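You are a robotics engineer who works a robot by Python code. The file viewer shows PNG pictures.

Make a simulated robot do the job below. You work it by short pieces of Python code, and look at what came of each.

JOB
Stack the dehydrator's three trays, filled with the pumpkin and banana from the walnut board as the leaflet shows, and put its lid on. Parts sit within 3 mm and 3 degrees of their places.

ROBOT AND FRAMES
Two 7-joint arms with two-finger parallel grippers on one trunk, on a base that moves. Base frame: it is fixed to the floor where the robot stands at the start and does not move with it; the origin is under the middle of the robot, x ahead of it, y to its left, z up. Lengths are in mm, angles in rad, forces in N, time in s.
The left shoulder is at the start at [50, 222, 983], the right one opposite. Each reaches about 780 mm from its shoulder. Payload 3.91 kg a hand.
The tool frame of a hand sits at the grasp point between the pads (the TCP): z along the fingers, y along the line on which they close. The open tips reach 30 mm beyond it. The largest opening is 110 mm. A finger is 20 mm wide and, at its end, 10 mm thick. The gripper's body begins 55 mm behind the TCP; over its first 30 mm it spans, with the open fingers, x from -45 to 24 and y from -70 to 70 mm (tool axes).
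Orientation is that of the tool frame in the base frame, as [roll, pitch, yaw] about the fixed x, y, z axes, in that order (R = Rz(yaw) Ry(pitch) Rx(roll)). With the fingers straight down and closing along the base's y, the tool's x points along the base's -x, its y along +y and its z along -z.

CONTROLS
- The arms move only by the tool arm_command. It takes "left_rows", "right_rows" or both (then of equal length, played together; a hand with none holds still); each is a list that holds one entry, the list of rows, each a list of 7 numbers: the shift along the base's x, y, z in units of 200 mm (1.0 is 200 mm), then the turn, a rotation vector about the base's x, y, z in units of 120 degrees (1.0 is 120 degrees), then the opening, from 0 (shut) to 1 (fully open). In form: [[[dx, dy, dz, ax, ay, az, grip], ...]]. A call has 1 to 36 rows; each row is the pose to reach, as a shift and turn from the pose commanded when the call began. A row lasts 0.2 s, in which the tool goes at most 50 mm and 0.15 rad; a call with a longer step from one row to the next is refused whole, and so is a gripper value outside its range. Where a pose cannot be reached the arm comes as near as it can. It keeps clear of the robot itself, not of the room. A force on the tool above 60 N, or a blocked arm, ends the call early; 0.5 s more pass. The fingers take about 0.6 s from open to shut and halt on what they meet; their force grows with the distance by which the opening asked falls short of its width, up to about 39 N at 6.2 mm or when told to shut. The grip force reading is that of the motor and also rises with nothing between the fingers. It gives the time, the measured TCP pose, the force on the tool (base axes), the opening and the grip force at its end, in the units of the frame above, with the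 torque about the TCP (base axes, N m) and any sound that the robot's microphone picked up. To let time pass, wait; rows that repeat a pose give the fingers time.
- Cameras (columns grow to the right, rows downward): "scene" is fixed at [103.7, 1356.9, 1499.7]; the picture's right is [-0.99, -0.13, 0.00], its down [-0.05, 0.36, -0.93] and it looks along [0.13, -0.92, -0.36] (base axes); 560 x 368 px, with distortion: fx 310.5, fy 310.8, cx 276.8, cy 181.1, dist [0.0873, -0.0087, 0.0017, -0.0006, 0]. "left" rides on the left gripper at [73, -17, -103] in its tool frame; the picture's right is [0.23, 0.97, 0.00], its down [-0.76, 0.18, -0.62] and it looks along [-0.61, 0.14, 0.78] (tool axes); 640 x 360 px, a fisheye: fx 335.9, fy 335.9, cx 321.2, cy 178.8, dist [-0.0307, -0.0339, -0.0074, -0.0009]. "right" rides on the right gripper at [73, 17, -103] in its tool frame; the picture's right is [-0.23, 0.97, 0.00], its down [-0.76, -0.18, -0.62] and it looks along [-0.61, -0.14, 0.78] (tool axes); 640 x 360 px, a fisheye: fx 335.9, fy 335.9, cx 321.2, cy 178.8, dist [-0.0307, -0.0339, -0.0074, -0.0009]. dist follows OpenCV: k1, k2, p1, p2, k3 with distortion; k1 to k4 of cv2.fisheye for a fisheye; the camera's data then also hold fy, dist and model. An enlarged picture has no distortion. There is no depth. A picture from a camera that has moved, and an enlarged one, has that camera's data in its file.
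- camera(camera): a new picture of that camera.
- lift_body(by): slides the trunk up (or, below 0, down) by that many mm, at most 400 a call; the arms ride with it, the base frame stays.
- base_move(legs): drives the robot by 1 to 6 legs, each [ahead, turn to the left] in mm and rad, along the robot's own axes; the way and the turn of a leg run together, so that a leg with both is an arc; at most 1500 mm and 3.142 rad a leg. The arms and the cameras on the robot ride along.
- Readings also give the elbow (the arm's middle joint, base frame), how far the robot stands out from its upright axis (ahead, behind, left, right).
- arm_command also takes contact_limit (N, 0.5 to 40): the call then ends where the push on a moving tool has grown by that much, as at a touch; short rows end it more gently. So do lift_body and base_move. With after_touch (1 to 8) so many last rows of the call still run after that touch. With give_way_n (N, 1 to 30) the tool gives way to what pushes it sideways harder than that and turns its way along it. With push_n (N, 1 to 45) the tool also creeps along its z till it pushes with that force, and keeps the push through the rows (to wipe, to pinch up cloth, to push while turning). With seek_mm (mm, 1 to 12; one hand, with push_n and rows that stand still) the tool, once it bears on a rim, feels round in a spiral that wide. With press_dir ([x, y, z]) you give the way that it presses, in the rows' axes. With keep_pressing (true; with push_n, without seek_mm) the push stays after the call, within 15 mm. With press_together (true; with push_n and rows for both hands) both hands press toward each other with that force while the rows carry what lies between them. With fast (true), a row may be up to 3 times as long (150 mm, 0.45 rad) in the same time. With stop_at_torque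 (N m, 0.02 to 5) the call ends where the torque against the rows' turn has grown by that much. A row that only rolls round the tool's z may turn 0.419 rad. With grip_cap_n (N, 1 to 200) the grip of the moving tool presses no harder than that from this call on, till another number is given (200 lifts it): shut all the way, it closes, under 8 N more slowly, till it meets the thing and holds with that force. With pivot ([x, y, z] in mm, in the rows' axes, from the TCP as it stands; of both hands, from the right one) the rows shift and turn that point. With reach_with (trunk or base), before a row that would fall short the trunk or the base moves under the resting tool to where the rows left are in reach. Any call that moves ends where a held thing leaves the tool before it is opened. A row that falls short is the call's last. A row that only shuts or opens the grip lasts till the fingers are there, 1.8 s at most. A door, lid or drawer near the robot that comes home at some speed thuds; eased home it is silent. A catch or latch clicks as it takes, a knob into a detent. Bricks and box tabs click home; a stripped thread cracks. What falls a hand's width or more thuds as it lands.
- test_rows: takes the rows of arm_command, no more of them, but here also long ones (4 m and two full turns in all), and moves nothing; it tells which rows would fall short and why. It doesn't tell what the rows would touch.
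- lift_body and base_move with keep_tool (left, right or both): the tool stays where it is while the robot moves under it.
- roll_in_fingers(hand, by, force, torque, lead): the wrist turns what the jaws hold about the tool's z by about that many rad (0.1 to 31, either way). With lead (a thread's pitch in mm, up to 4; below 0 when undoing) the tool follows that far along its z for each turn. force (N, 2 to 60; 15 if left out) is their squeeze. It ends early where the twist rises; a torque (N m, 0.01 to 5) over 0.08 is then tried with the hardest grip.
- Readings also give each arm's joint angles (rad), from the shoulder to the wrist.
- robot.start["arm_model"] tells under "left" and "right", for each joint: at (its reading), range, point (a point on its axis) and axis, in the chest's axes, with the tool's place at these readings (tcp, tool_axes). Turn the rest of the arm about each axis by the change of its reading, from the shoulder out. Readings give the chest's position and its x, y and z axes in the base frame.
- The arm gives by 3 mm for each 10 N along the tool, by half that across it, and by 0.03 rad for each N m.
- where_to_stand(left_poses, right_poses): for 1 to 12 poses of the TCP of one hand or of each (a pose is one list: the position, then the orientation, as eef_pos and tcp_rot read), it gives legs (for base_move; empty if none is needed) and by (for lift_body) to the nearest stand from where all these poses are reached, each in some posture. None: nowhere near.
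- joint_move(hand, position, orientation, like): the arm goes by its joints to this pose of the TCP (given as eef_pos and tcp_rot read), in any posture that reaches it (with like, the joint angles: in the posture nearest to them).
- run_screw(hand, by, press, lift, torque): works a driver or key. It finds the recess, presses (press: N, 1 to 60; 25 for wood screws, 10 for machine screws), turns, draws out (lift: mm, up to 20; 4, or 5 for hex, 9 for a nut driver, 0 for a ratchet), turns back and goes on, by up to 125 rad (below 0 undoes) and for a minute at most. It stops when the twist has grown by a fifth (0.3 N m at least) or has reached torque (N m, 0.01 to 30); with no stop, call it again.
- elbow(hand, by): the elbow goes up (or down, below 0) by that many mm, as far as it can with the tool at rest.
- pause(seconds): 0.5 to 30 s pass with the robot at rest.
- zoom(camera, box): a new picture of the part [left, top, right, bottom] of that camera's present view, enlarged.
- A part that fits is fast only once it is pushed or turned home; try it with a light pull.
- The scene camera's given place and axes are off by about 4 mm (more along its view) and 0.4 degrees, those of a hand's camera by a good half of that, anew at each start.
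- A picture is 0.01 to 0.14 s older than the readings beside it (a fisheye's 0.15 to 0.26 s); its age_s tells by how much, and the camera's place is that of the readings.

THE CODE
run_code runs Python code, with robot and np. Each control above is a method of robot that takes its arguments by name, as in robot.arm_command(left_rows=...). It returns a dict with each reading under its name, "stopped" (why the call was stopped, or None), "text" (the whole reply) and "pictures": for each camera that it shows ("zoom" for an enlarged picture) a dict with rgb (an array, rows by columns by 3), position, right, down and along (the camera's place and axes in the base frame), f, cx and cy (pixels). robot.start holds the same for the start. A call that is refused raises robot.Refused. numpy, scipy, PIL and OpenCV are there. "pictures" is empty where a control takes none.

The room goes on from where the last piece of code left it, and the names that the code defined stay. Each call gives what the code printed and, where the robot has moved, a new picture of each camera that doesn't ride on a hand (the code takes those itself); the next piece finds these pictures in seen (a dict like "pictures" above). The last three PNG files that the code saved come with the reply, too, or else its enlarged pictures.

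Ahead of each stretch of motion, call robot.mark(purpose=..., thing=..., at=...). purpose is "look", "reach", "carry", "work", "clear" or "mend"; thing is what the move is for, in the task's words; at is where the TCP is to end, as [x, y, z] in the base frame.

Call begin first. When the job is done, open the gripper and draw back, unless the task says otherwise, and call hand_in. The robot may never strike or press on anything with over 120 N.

Request:
begin()

```text
The code runs in /workdir/runs/start0.
t: 0.0
left_eef_pos: [305.6, 154.3, 1191.2]
left_tcp_rot: [-3.14, -0.001, 3.141]
left_ft_force: [0.8, 0.7, -0.5]
left_moment: [-0.01, -0.03, 0.01]
left_opening: 109.9
left_finger_force: 0.1
left_joint angles: [2.869, 0.464, -2.051, 1.368, 2.637, -2.011, 0.862]
left_elbow: [131.7, 336.9, 1243.7]
right_eef_pos: [313.2, -134.4, 1126.7]
right_tcp_rot: [3.142, -0.003, -3.141]
right_ft_force: [-0.4, -1.3, 0.3]
right_moment: [-0.02, 0.01, -0.02]
right_opening: 109.8
right_finger_force: 0.0
right_joint angles: [2.436, 0.585, -1.522, 1.611, -0.763, 2.011, -1.906]
right_elbow: [219.4, -369.5, 1180.2]
trunk travel left (down, up): [-225.0, 257.0]
robot x, y, heading: [-0.5, -0.0, -0.003]
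stands out: [359.0, 293.0, 413.0, 432.0]
chest position: [-1.3, -0.2, 982.2]
chest axes: [[1.0, 0.0, 0.0], [0.0, 1.0, 0.0], [0.0, 0.0, 1.0]]
at 0 s; pictures: scene
```

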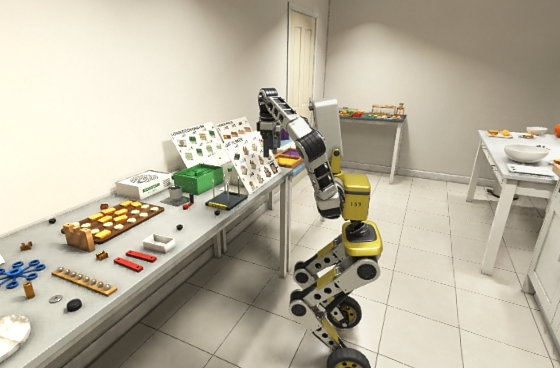

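```python
from PIL import Image
import json
print({k:v for k,v in robot.start.items() if k not in ('pictures','text')})
def save(p,name,scale=1):
    im=Image.fromarray(np.asarray(p['rgb']).astype(np.uint8))
    if scale!=1: im=im.resize((int(im.width*scale),int(im.height*scale)),Image.LANCZOS)
    im.save(name)
def info(p):
    return {k:v for k,v in p.items() if k!='rgb'}
l=robot.camera(camera='left')['pictures']['left']; r=robot.camera(camera='right')['pictures']['right']
print(info(l)); print(info(r))
save(l,'l.png',2); save(r,'r.png',2)
z=robot.zoom(camera='scene',box=[0,110,320,320])['pictures']['zoom']; print(info(z), z['rgb'].shape); save(z,'z.png',2)
```

```text
{'stopped': None, 't': 0.0, 'left_eef_pos': [305.6, 154.3, 1191.2], 'left_tcp_rot': [-3.14, -0.001, 3.141], 'left_ft_force': [0.8, 0.7, -0.5], 'left_moment': [-0.01, -0.03, 0.01], 'left_opening': 109.9, 'left_finger_force': 0.1, 'left_joint angles': [2.869, 0.464, -2.051, 1.368, 2.637, -2.011, 0.862], 'left_elbow': [131.7, 336.9, 1243.7], 'right_eef_pos': [313.2, -134.4, 1126.7], 'right_tcp_rot': [3.142, -0.003, -3.141], 'right_ft_force': [-0.4, -1.3, 0.3], 'right_moment': [-0.02, 0.01, -0.02], 'right_opening': 109.8, 'right_finger_force': 0.0, 'right_joint angles': [2.436, 0.585, -1.522, 1.611, -0.763, 2.011, -1.906], 'right_elbow': [219.4, -369.5, 1180.2], 'trunk travel left (down, up)': [-225.0, 257.0], 'robot x, y, heading': [-0.5, -0.0, -0.003], 'stands out': [359.0, 293.0, 413.0, 432.0], 'chest position': [-1.3, -0.2, 982.2], 'chest axes': [[1.0, 0.0, 0.0], [0.0, 1.0, 0.0], [0.0, 0.0, 1.0]], 'arm_model': {'left': {'at': [2.86845, 0.46338, -2.05129, 1.36816, 2.63684, -2.0101, 0.86237], 'range': [[-1.15192, 2.96706], [-0.40143, 2.56563], [-2.56563, 2.56563], [0.03491, 2.51327], [-2.86234, 2.86234],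 [-2.00713, 2.00713], [-3.00197, 3.00197]], 'point': [[50.0, 157.8, 0.0], [50.0, 222.2, 0.0], [71.5, 262.1, 76.9], [132.8, 339.4, 261.5], [189.6, 288.0, 316.5], [305.0, 153.5, 399.8], [305.0, 153.4, 344.8]], 'axis': [[0.0, -1.0, 0.0], [-0.9629, 0.0, 0.2697], [-0.2413, -0.447, -0.8614], [0.7982, 0.4134, -0.4381], [-0.5892, 0.6871, -0.4251], [-0.7593, -0.6508, 0.0004], [0.0004, 0.0001, 1.0]], 'slides': [False, False, False, False, False, False, False], 'tcp': [305.0, 153.4, 209.8], 'tool_axes': [[-1.0, -0.0002, 0.0004], [-0.0002, 1.0, -0.0001], [-0.0004, -0.0001, -1.0]]}, 'right': {'at': [2.43718, 0.58538, -1.52245, 1.61146, -0.76306, 2.00992, -1.90607], 'range': [[-1.15192, 2.96706], [-0.40143, 2.56563], [-2.56563, 2.56563], [0.03491, 2.51327], [-2.86234, 2.86234], [-2.00713, 2.00713], [-3.00197, 3.00197]], 'point': [[50.0, -157.8, 0.0], [50.0, -222.2, 0.0], [98.2, -271.6, 56.7], [217.0, -370.0, 198.1], [255.6, -301.6, 250.4], [314.0, -134.3, 333.7], [313.9, -134.3, 278.7]], 'axis': [[0.0, -1.0, 0.0], [0.762, 0.0, -0.6475], [0.5398, -0.5525, 0.6352], [-0.7784, -0.0403, 0.6264], [0.2983, 0.8543, 0.4256], [-0.9443, 0.329, 0.0014], [-0.0011, 0.0009, -1.0]], 'slides': [False, False, False, False, False, False, False], 'tcp': [313.8, -134.2, 143.7], 'tool_axes': [[-1.0, 0.0001, 0.0011], [0.0001, 1.0, 0.0009], [-0.0011, 0.0009, -1.0]]}}}
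{'position': array([ 233.5,  136. , 1296.7]), 'right': array([-2.283e-01,  9.736e-01,  4.000e-04]), 'down': array([0.7615, 0.1784, 0.6231]), 'along': array([ 0.6066,  0.1425, -0.7821]), 'f': 335.9, 'cx': 321.2, 'cy': 178.8, 'fy': 335.9, 'dist': array([-0.0307, -0.0339, -0.0074, -0.0009]), 'model': 'fisheye', 'age_s': 0.162}
{'position': array([ 241.9, -118.8, 1229.6]), 'right': array([0.2273, 0.9738, 0.002 ]), 'down': array([ 0.7624, -0.1792,  0.6218]), 'along': array([ 0.6059, -0.1398, -0.7832]), 'f': 335.9, 'cx': 321.2, 'cy': 178.8, 'fy': 335.9, 'dist': array([-0.0307, -0.0339, -0.0074, -0.0009]), 'model': 'fisheye', 'age_s': 0.258}
{'position': array([ 103.7, 1356.9, 1499.7]), 'right': array([-0.9909, -0.1345,  0.    ]), 'down': array([-0.0484,  0.3565, -0.9331]), 'along': array([ 0.1255, -0.9246, -0.3597]), 'f': 554.5, 'cx': 474.5, 'cy': 126.1, 'age_s': 0.086} (369, 560, 3)
at 0 s; pictures: l.png, r.png, z.png
```

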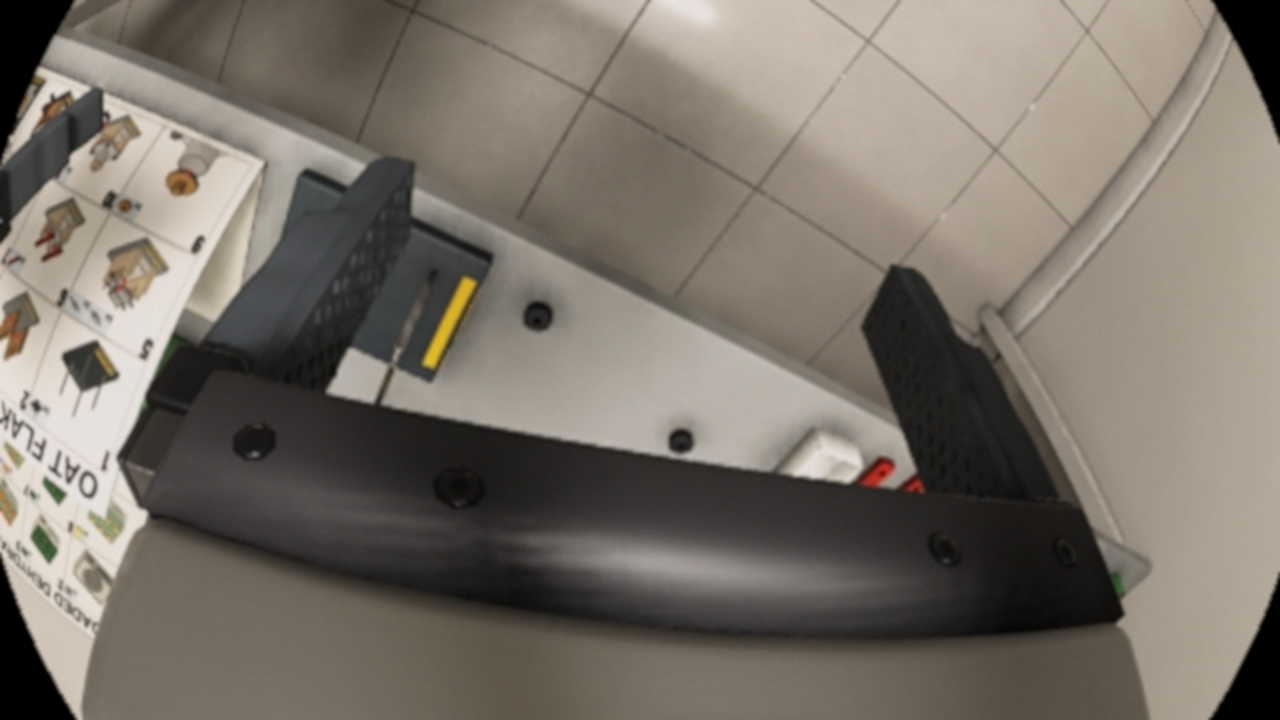

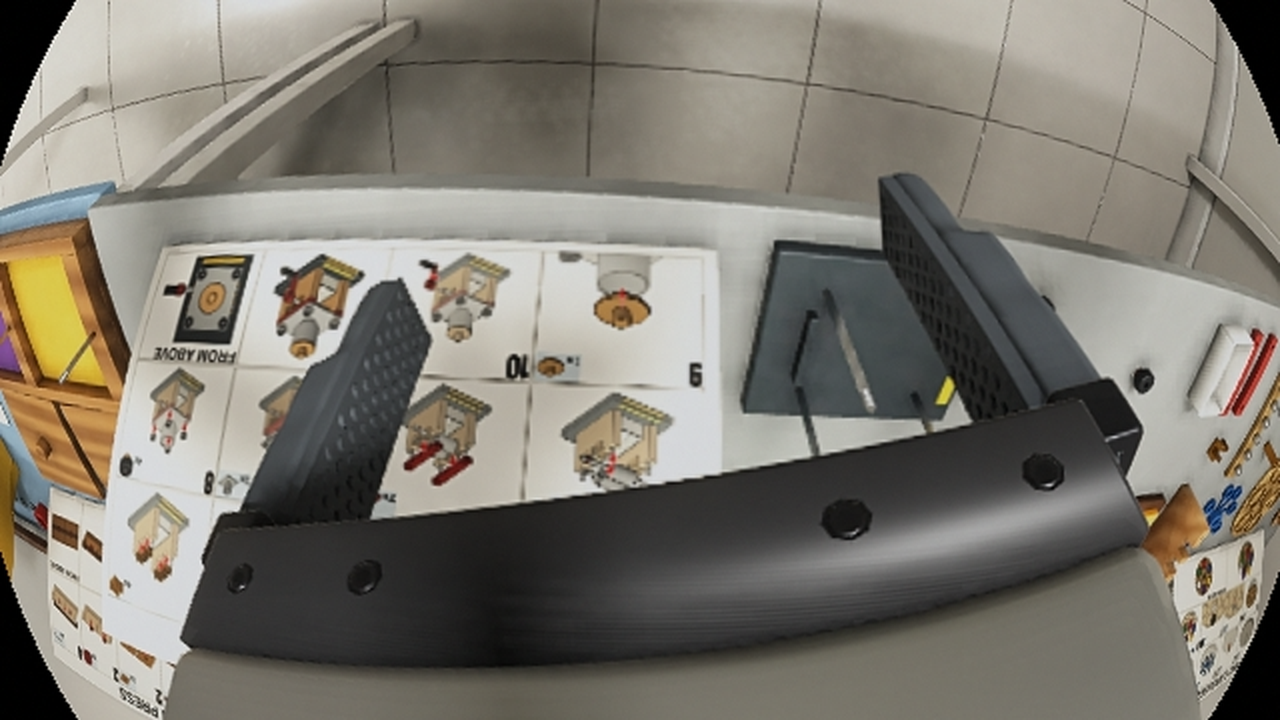

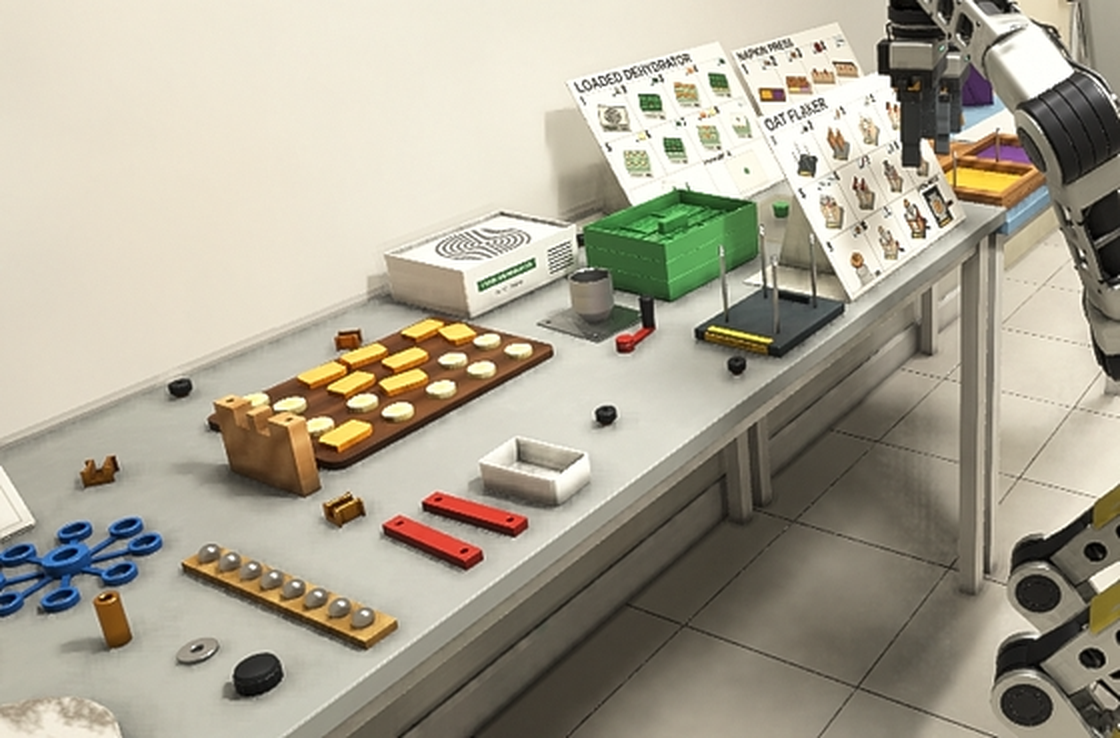

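```python
def zoom(cam,box,name,scale=2):
    z=robot.zoom(camera=cam,box=box)['pictures']['zoom']; save(z,name,scale); return z
z1=zoom('scene',[162,118,228,174],'z1.png',2.5)
z2=zoom('scene',[105,155,235,215],'z2.png',2.5)
z3=zoom('scene',[55,190,170,255],'z3.png',2.5)
for z in (z1,z2,z3): print(info(z),z['rgb'].shape)
```

```text
{'position': array([ 103.7, 1356.9, 1499.7]), 'right': array([-0.9909, -0.1345,  0.    ]), 'down': array([-0.0484,  0.3565, -0.9331]), 'along': array([ 0.1255, -0.9246, -0.3597]), 'f': 2058.5, 'cx': 816.5, 'cy': 416.1, 'age_s': 0.086} (369, 560, 3)
{'position': array([ 103.7, 1356.9, 1499.7]), 'right': array([-0.9909, -0.1345,  0.    ]), 'down': array([-0.0484,  0.3565, -0.9331]), 'along': array([ 0.1255, -0.9246, -0.3597]), 'f': 1381.5, 'cx': 745.2, 'cy': 167.3, 'age_s': 0.086} (369, 560, 3)
{'position': array([ 103.7, 1356.9, 1499.7]), 'right': array([-0.9909, -0.1345,  0.    ]), 'down': array([-0.0484,  0.3565, -0.9331]), 'along': array([ 0.1255, -0.9246, -0.3597]), 'f': 1609.4, 'cx': 1104.8, 'cy': -25.2, 'age_s': 0.086} (369, 560, 3)
at 0 s; pictures: z1.png, z2.png, z3.png
```

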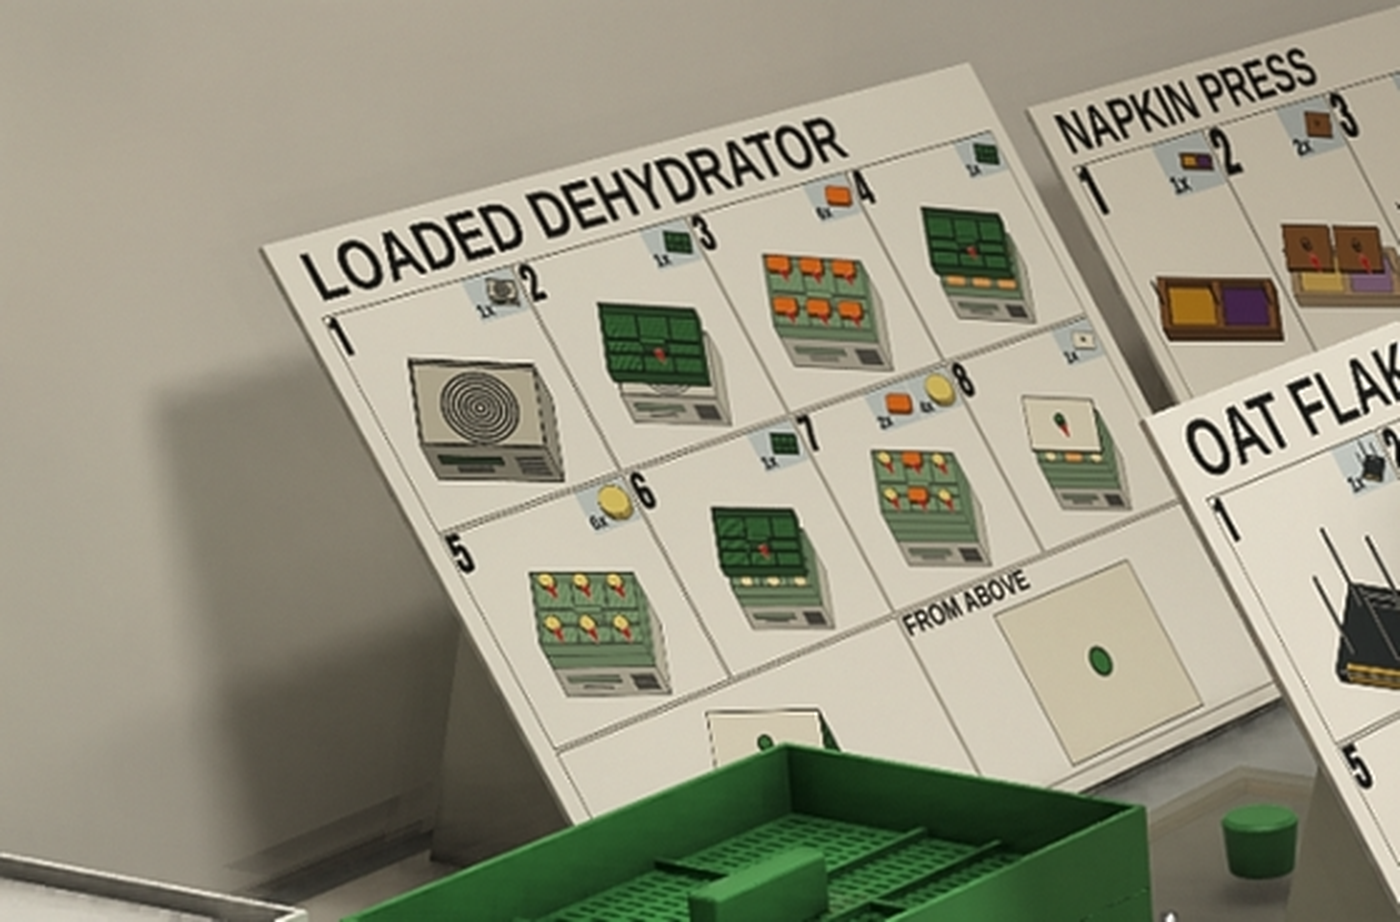

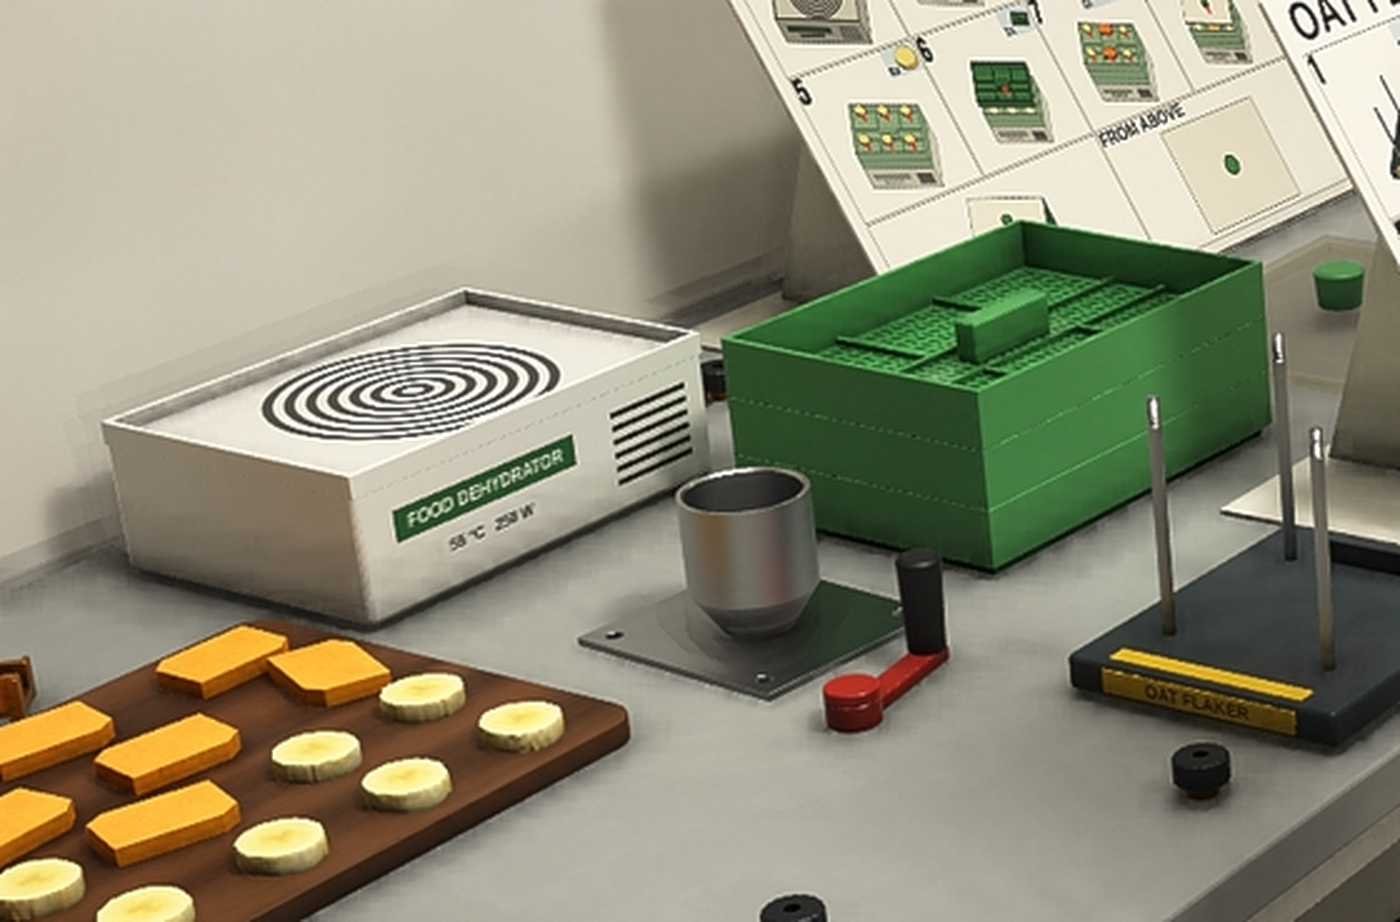

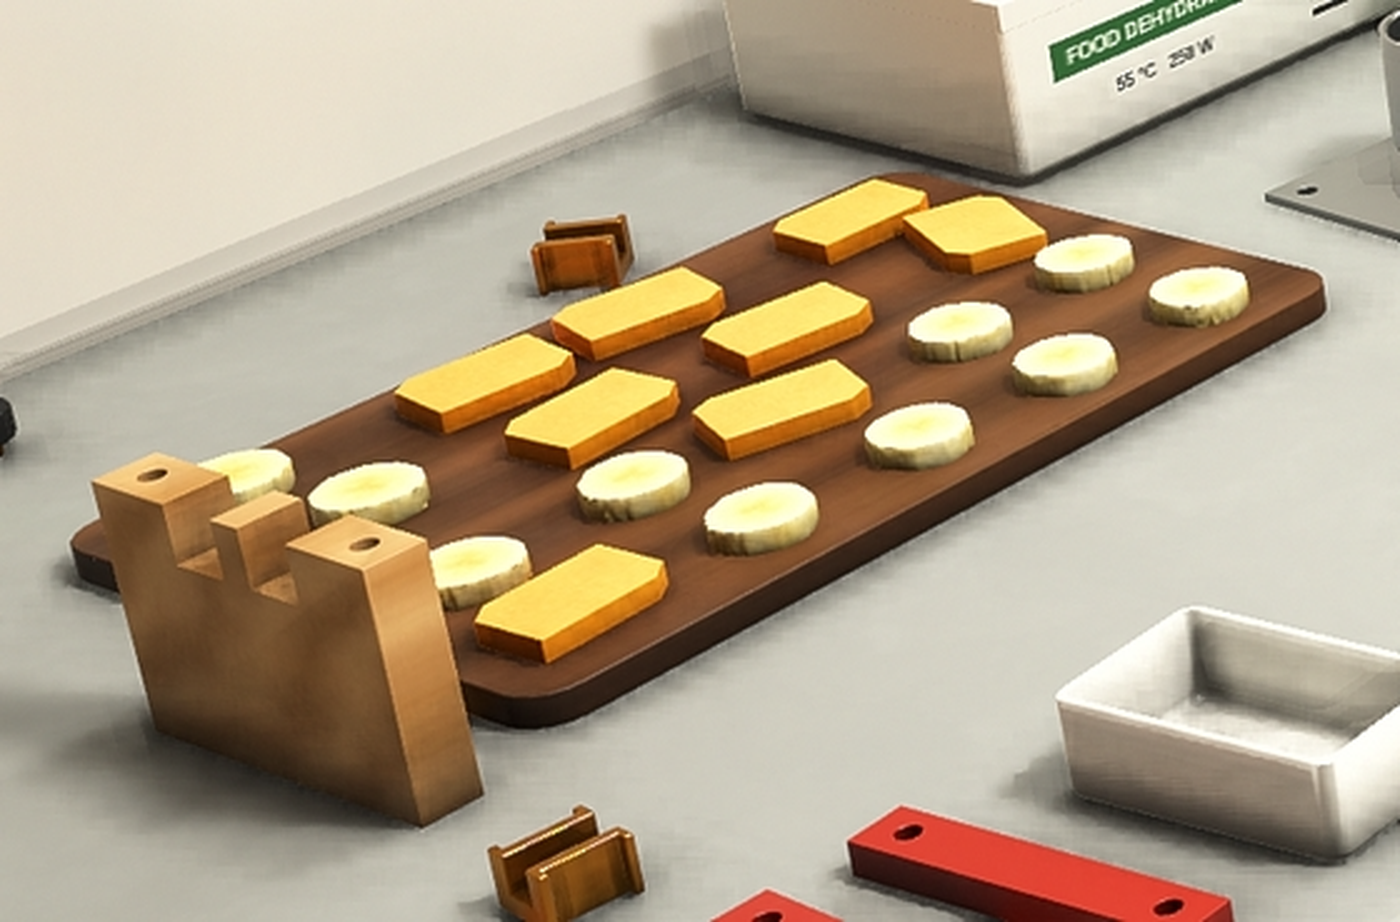

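```python
z4=zoom('scene',[190,140,280,200],'z4.png',2.5)
z5=zoom('scene',[0,180,200,368],'z5.png',2.5)
z6=zoom('scene',[200,70,400,368],'z6.png',2.5)
for z in (z4,z5,z6): print(info(z),z['rgb'].shape)
```

```text
{'position': array([ 103.7, 1356.9, 1499.7]), 'right': array([-0.9909, -0.1345,  0.    ]), 'down': array([-0.0484,  0.3565, -0.9331]), 'along': array([ 0.1255, -0.9246, -0.3597]), 'f': 1914.7, 'cx': 535.7, 'cy': 252.8, 'age_s': 0.086} (369, 560, 3)
{'position': array([ 103.7, 1356.9, 1499.7]), 'right': array([-0.9909, -0.1345,  0.    ]), 'down': array([-0.0484,  0.3565, -0.9331]), 'along': array([ 0.1255, -0.9246, -0.3597]), 'f': 631.4, 'cx': 564.3, 'cy': 2.8, 'age_s': 0.086} (369, 560, 3)
{'position': array([ 103.7, 1356.9, 1499.7]), 'right': array([-0.9909, -0.1345,  0.    ]), 'down': array([-0.0484,  0.3565, -0.9331]), 'along': array([ 0.1255, -0.9246, -0.3597]), 'f': 394.1, 'cx': 251.3, 'cy': 139.4, 'age_s': 0.086} (369, 560, 3)
at 0 s; pictures: z4.png, z5.png, z6.png
```

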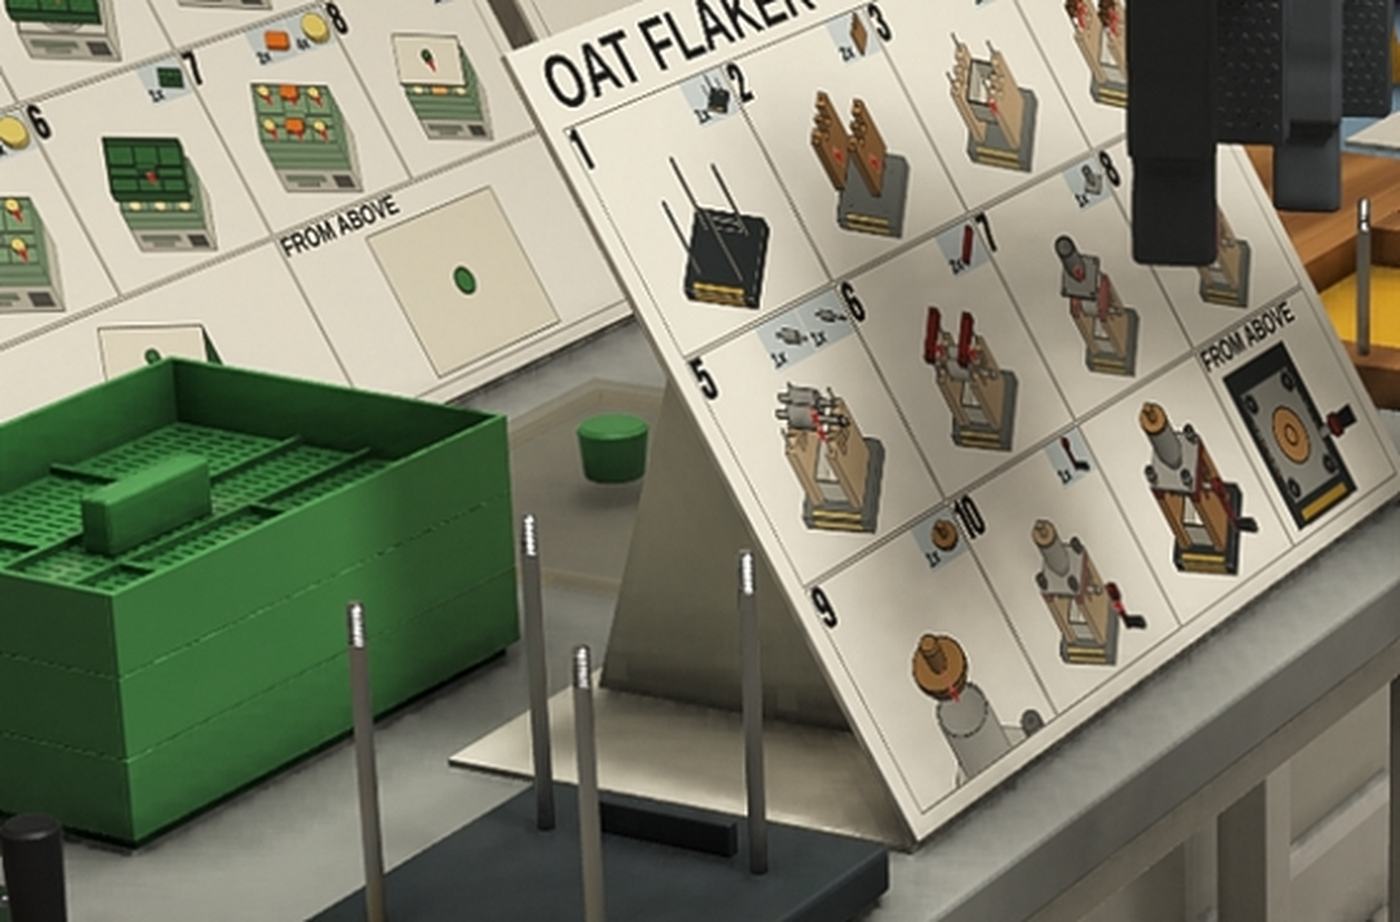

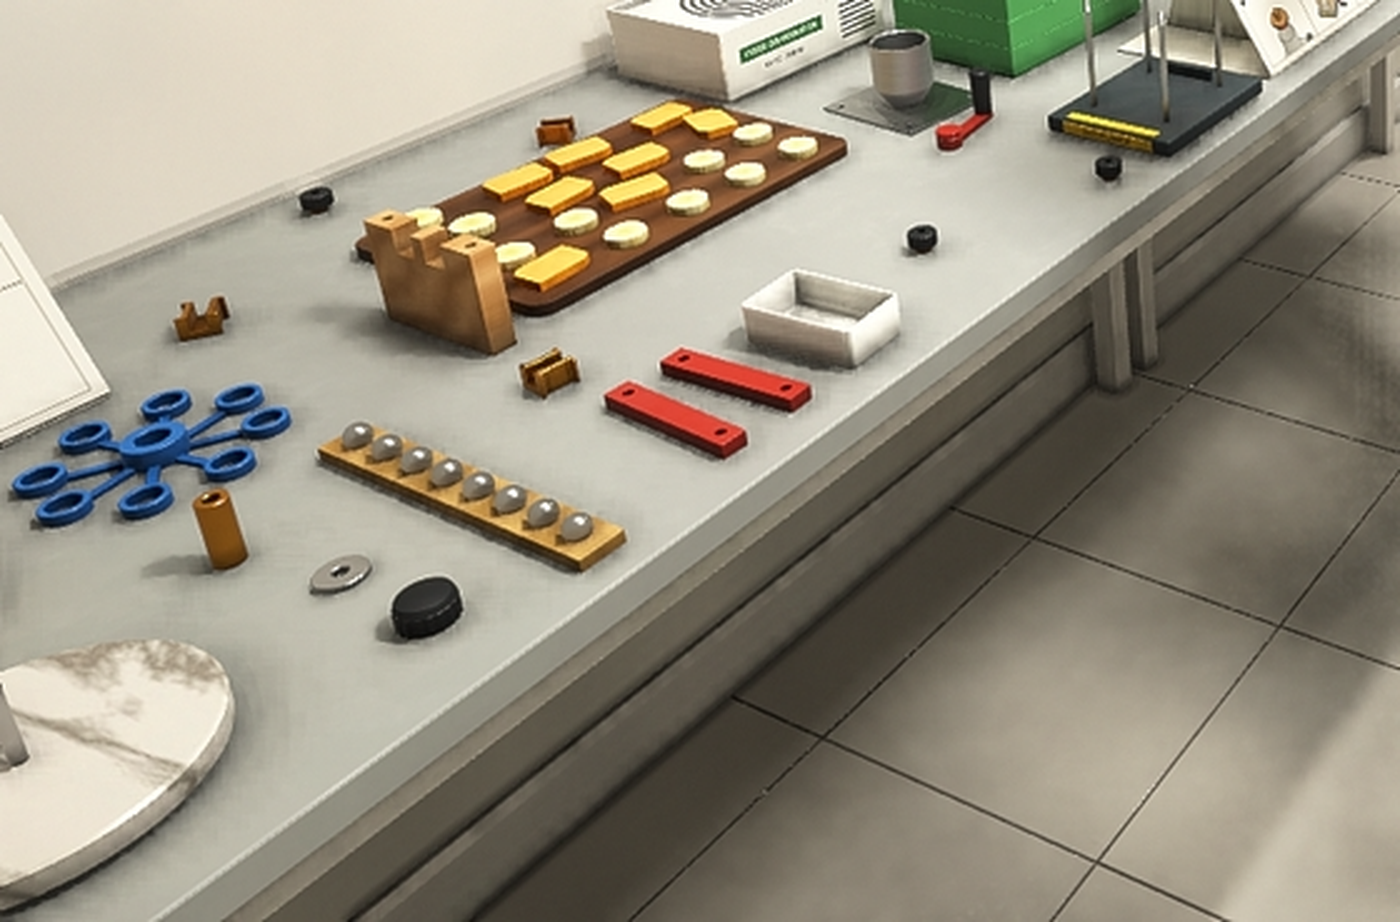

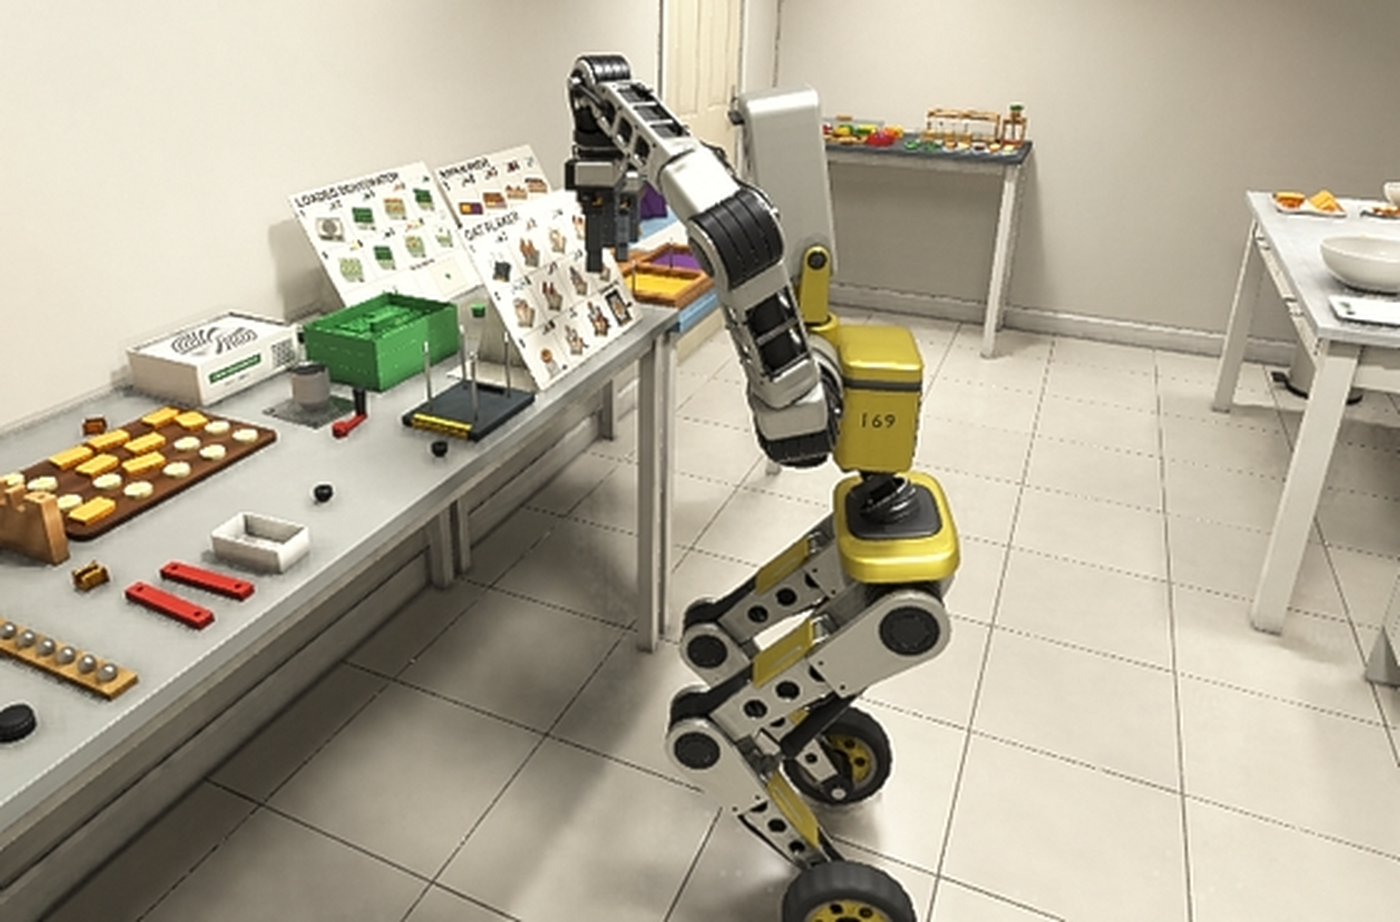

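```python
import cv2
from scipy.spatial.transform import Rotation as Rot
np.set_printoptions(precision=2,suppress=True,linewidth=160)
def axes(p): return np.array([p['right'],p['down'],p['along']],float)
def ray(p,u,v,s=1):
    u=(u+0.5)/s-0.5; v=(v+0.5)/s-0.5
    K=np.array([[p['f'],0,p['cx']],[0,p.get('fy',p['f']),p['cy']],[0,0,1]],float)
    if p.get('model')=='fisheye':
        x=(u-K[0,2])/K[0,0]; y=(v-K[1,2])/K[1,1]; td=np.hypot(x,y); k=p['dist']; t=td
        for i in range(30):
            t=t-(t*(1+k[0]*t**2+k[1]*t**4+k[2]*t**6+k[3]*t**8)-td)/(1+3*k[0]*t**2+5*k[1]*t**4+7*k[2]*t**6+9*k[3]*t**8)
        d=np.array([x/max(td,1e-9)*np.sin(t),y/max(td,1e-9)*np.sin(t),np.cos(t)])
    elif 'dist' in p and p['dist'] is not None and np.any(p['dist']):
        q=cv2.undistortPoints(np.array([[[u,v]]],float),K,np.array(p['dist'],float))[0,0]; d=np.array([q[0],q[1],1])
    else: d=np.array([(u-K[0,2])/K[0,0],(v-K[1,2])/K[1,1],1])
    d=axes(p).T@d
    return np.array(p['position'],float),d/np.linalg.norm(d)
def proj(p,P,s=1):
    P=np.atleast_2d(np.array(P,float)); c=(P-np.array(p['position']))@np.linalg.inv(axes(p))
    fx=p['f']; fy=p.get('fy',fx)
    if p.get('model')=='fisheye':
        rr=np.hypot(c[:,0],c[:,1]); t=np.arctan2(rr,c[:,2]); k=p['dist']
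        td=t*(1+k[0]*t**2+k[1]*t**4+k[2]*t**6+k[3]*t**8); x=c[:,0]/np.maximum(rr,1e-9)*td; y=c[:,1]/np.maximum(rr,1e-9)*td
    else:
        x=c[:,0]/c[:,2]; y=c[:,1]/c[:,2]
        if 'dist' in p and p['dist'] is not None and np.any(p['dist']):
            k1,k2,p1,p2,k3=p['dist']; r2=x*x+y*y; g=1+k1*r2+k2*r2**2+k3*r2**3
            x,y=x*g+2*p1*x*y+p2*(r2+2*x*x), y*g+p1*(r2+2*y*y)+2*p2*x*y
    return (np.stack([x*fx+p['cx'],y*fy+p['cy']],1)+0.5)*s-0.5
def onz(p,u,v,z,s=1):
    o,d=ray(p,u,v,s); return o+d*(z-o[2])/d[2]
def tri(*rays):
    A=np.zeros((3,3));b=np.zeros(3)
    for o,d in rays:
        M=np.eye(3)-np.outer(d,d);A+=M;b+=M@o
    X=np.linalg.solve(A,b)
    return X,[round(float(np.linalg.norm(np.cross(X-o,d))),1) for o,d in rays]
print('knobA',tri(ray(l,538,316,2),ray(z5,1108,163,2.5)))
print('knobB',tri(ray(l,681,440,2),ray(z5,922,234,2.5),ray(r,1143,380,2)))
print('leaflet corner',tri(ray(l,265,160,2),ray(z4,918,843,2.5),ray(r,718,250,2)))
print('flaker base corner',tri(ray(l,304,172,2),ray(z4,888,848,2.5),ray(r,777,243,2)))
print('flaker base corner2',tri(ray(l,492,258,2),ray(z2,1338,718,2.5)))
```

```text
knobA (array([549.59, 124.05, 856.42]), [2.0, 2.0])
knobB (array([660.96, 272.06, 857.72]), [0.8, 2.4, 2.6])
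leaflet corner (array([ 455.66, -120.19,  844.31]), [2.2, 6.6, 6.4])
flaker base corner (array([455.24, -79.89, 856.73]), [1.6, 3.9, 3.0])
flaker base corner2 (array([502.91,  81.29, 857.3 ]), [2.0, 2.0])
at 0 s; pictures: none, as the robot has not moved
```

```python
T=840
def vert(p,bot,top,s=2.5,zb=T):
    B=onz(p,*bot,zb,s); o,d=ray(p,*top,s)
    t=np.dot(B[:2]-o[:2],d[:2])/np.dot(d[:2],d[:2]); return B,o+t*d
print('base near corner',vert(z2,(372,622),(350,478)))
print('base left corner',vert(z2,(131,565),(104,422)))
print('tray near',vert(z2,(995,572),(979,392)))
print('tray right',vert(z2,(1268,432),(1266,261)))
for h in (905,910):
  print(h,[onz(z2,*q,h,2.5) for q in [(104,422),(350,478),(699,333),(467,289)]])
for h in (935,940):
  print(h,[onz(z2,*q,h,2.5) for q in [(722,337),(979,392),(1266,261),(1023,221)]])
print('table edge',[onz(z5,*q,T,2.5) for q in [(160,920),(700,510),(1250,125)]], onz(z6,675,308,T,2.5))
print('table back',[onz(z5,*q,T,2.5) for q in [(55,287),(600,70)]])
print('board',[onz(z3,*q,T+12,2.5) for q in [(60,545),(520,705),(1340,280),(890,168)]])
print('knob',onz(z4,612,425,T+35,2.5),onz(z4,612,474,T+15,2.5))
print('lid corner',onz(z4,597,378,T+10,2.5))
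print('oat leaflet',onz(z4,918,843,T,2.5),onz(z4,1398,478,T,2.5),onz(z4,450,764,T,2.5),onz(z4,600,686,T,2.5))
print('hopper',onz(z2,755,625,T+3,2.5),'crank',onz(z2,925,660,T+10,2.5))
print('wood',vert(z3,(420,826),(368,570)),vert(z3,(156,730),(94,483)))
print('rod',vert(z2,(1170,632),(1153,397),zb=857))
```

```text
base near corner (array([979.99,  11.3 , 840.  ]), array([979.12,  10.73, 911.41]))
base left corner (array([1129.4 ,  -34.83,  840.  ]), array([1129.03,  -35.1 ,  913.28]))
tray near (array([716.63, -82.43, 840.  ]), array([715.9 , -82.73, 931.53]))
tray right (array([ 641.76, -277.87,  840.  ]), array([ 637.23, -279.35,  934.43]))
905 [array([1143.51,  -54.77,  905.  ]), array([988.65,  -3.92, 905.  ]), array([ 918.3 , -212.84,  905.  ]), array([1071.22, -262.1 ,  905.  ])]
910 [array([1134.77,  -42.9 ,  910.  ]), array([981.21,   7.52, 910.  ]), array([ 911.45, -199.64,  910.  ]), array([1063.09, -248.49,  910.  ])]
935 [array([ 863.6 , -129.69,  935.  ]), array([712.17, -73.95, 935.  ]), array([ 636.69, -277.69,  935.  ]), array([ 785.11, -325.54,  935.  ])]
940 [array([ 856.87, -116.53,  940.  ]), array([706.78, -61.28, 940.  ]), array([ 631.97, -263.22,  940.  ]), array([ 779.07, -310.64,  940.  ])]
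table edge [array([751.8 , 907.83, 840.  ]), array([663.08, 602.81, 840.  ]), array([447.05,  -3.  , 840.  ])] [ 270.9  -589.09  840.  ]
table back [array([1321.19,  419.16,  840.  ]), array([1156.91,  -43.03,  840.  ])]
board [array([1117.99,  346.98,  852.  ]), array([909.19, 415.23, 852.  ]), array([799.64, 107.86, 852.  ]), array([1019.28,   37.35,  852.  ])]
knob [ 648.36 -442.85  875.  ] [ 648.49 -439.35  855.  ]
lid corner [ 694.4  -576.64  850.  ]
oat leaflet [ 450.66 -120.09  840.  ] [ 334.04 -520.41  840.  ] [ 631.77 -166.68  840.  ] [ 599.52 -247.14  840.  ]
hopper [800.5   -3.06 843.  ] crank [702.39  36.79 850.  ]
wood (array([910.44, 461.77, 840.  ]), array([908.56, 460.08, 923.84])) (array([1023.82,  425.48,  840.  ]), array([1023.02,  424.69,  923.91]))
rod (array([599.  ,   8.19, 857.  ]), array([598.35,   7.95, 969.  ]))
at 0 s; pictures: none, as the robot has not moved
```

```python
TH=np.radians(-17.8)
U=np.array([np.cos(TH),np.sin(TH),0]);V=np.array([-np.sin(TH),np.cos(TH),0]);Z=np.array([0,0,1.])
def W(u,v,z): return u*U+v*V+z*Z
def uv(P): P=np.array(P,float); return np.stack([P@U,P@V,P@Z],-1)
R0=np.array([[-1,0,0],[0,1,0],[0,0,-1.]])
def Rh(yaw,tilt):
    # yaw in deg relative to table frame, tilt in deg: fingers point forward (along yaw direction)
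    return Rot.from_euler('z',TH+np.radians(yaw)).as_matrix()@Rot.from_euler('y',-np.radians(tilt)).as_matrix()@R0
def rpy(R): return list(map(float,Rot.from_matrix(R).as_euler('xyz')))
def pose(P,R): return list(map(float,P))+rpy(R)
print(Rh(0,30)[:,2])
for tilt in (0,15,30,45,60):
  for uu in (1010,1055):
    try:
        a=robot.where_to_stand(left_poses=[pose(W(uu,199,950),Rh(0,tilt))])
        print(tilt,uu,a['text'])
    except Exception as e: print(tilt,e)
```

```text
[ 0.48 -0.15 -0.87]
0 1010 legs: [[0.0, 0.464], [335.4, 0.0], [0.0, -2.035]]
by: 100.0
0 1055 legs: None
by: None
15 1010 legs: [[0.0, 0.464], [335.4, 0.0], [0.0, -2.035]]
by: 100.0
15 1055 legs: [[0.0, 0.464], [335.4, 0.0], [0.0, -2.035]]
by: 100.0
30 1010 legs: [[0.0, 0.464], [335.4, 0.0], [0.0, -2.035]]
by: 0.0
30 1055 legs: [[0.0, 0.464], [335.4, 0.0], [0.0, -2.035]]
by: 100.0
45 1010 legs: [[0.0, -0.321], [237.2, 0.0], [0.0, -0.726]]
by: 0.0
45 1055 legs: [[0.0, 0.464], [335.4, 0.0], [0.0, -2.035]]
by: 0.0
60 1010 legs: [[300.0, 0.0], [0.0, -0.524]]
by: 0.0
60 1055 legs: [[0.0, -0.321], [237.2, 0.0], [0.0, -0.726]]
by: 0.0
at 0 s; pictures: scene
```

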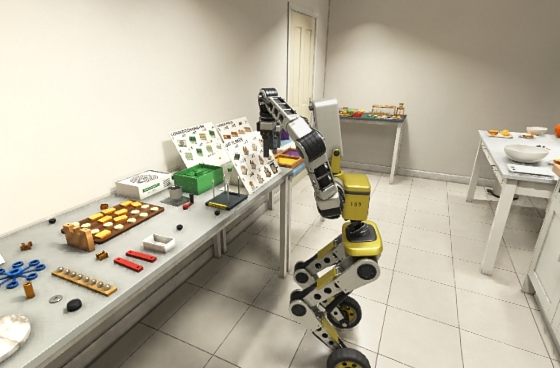

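```python
za=zoom('scene',[270,160,420,368],'za.png',2.5)
zt=zoom('scene',[160,150,240,205],'zt.png',2.5)
def ortho(p,z,u0,u1,v0,v1,res=4,name=None,grid=None):
    # top view in table frame: up = +u, left = +v
    us=np.arange(u1,u0,-1/res); vs=np.arange(v1,v0,-1/res)
    UU,VV=np.meshgrid(us,vs,indexing='ij')
    P=UU[...,None]*U+VV[...,None]*V+z*Z
    q=proj(p,P.reshape(-1,3)).reshape(*UU.shape,2).astype(np.float32)
    im=cv2.remap(np.ascontiguousarray(p['rgb']).astype(np.uint8),q[...,0],q[...,1],cv2.INTER_CUBIC)
    if grid:
        im=im.copy()
        for g in np.arange(np.ceil(u0/grid)*grid,u1,grid):
            y=int(round((u1-g)*res)); cv2.line(im,(0,y),(12,y),(255,0,0),1); cv2.putText(im,str(int(g)),(14,y+4),0,0.4,(255,0,0),1)
        for g in np.arange(np.ceil(v0/grid)*grid,v1,grid):
            x=int(round((v1-g)*res)); cv2.line(im,(x,0),(x,12),(255,0,0),1); cv2.putText(im,str(int(g)),(x-12,24),0,0.4,(255,0,0),1)
    if name: Image.fromarray(im).save(name)
    return im
ortho(zt,910,670,880,-100,170,4,'ot.png',20)
print('oat leaflet top', )
# plane v = const for the left edge of the oat leaflet
def onv(p,u,v,vv,s=1):
    o,d=ray(p,u,v,s); return o+d*(vv-o@V)/(d@V)
b=uv(onz(z4,918,843,T,2.5)); print(b, uv(onv(z4,505,52,b[1],2.5)), uv(onz(z4,1398,478,T,2.5)), uv(onz(z4,450,764,T,2.5)))
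print('deh leaflet',uv(onz(z2,785,297,T,2.5)),uv(onz(z1,1090,778,T,2.5)),uv(onz(z1,1275,700,T,2.5)))
print('right wheel',onz(z6,845,803,0,2.5))
```

```text
oat leaflet top
[465.79  23.43 840.  ] [ 616.72   23.43 1102.15] [ 477.13 -393.38  840.  ] [652.48  34.43 840.  ]
deh leaflet [1075.98 -127.7   840.  ] [ 903.88 -323.08  840.  ] [ 895.17 -446.47  840.  ]
right wheel [-112.92 -143.69    0.  ]
at 0 s; pictures: za.png, zt.png, ot.png
```

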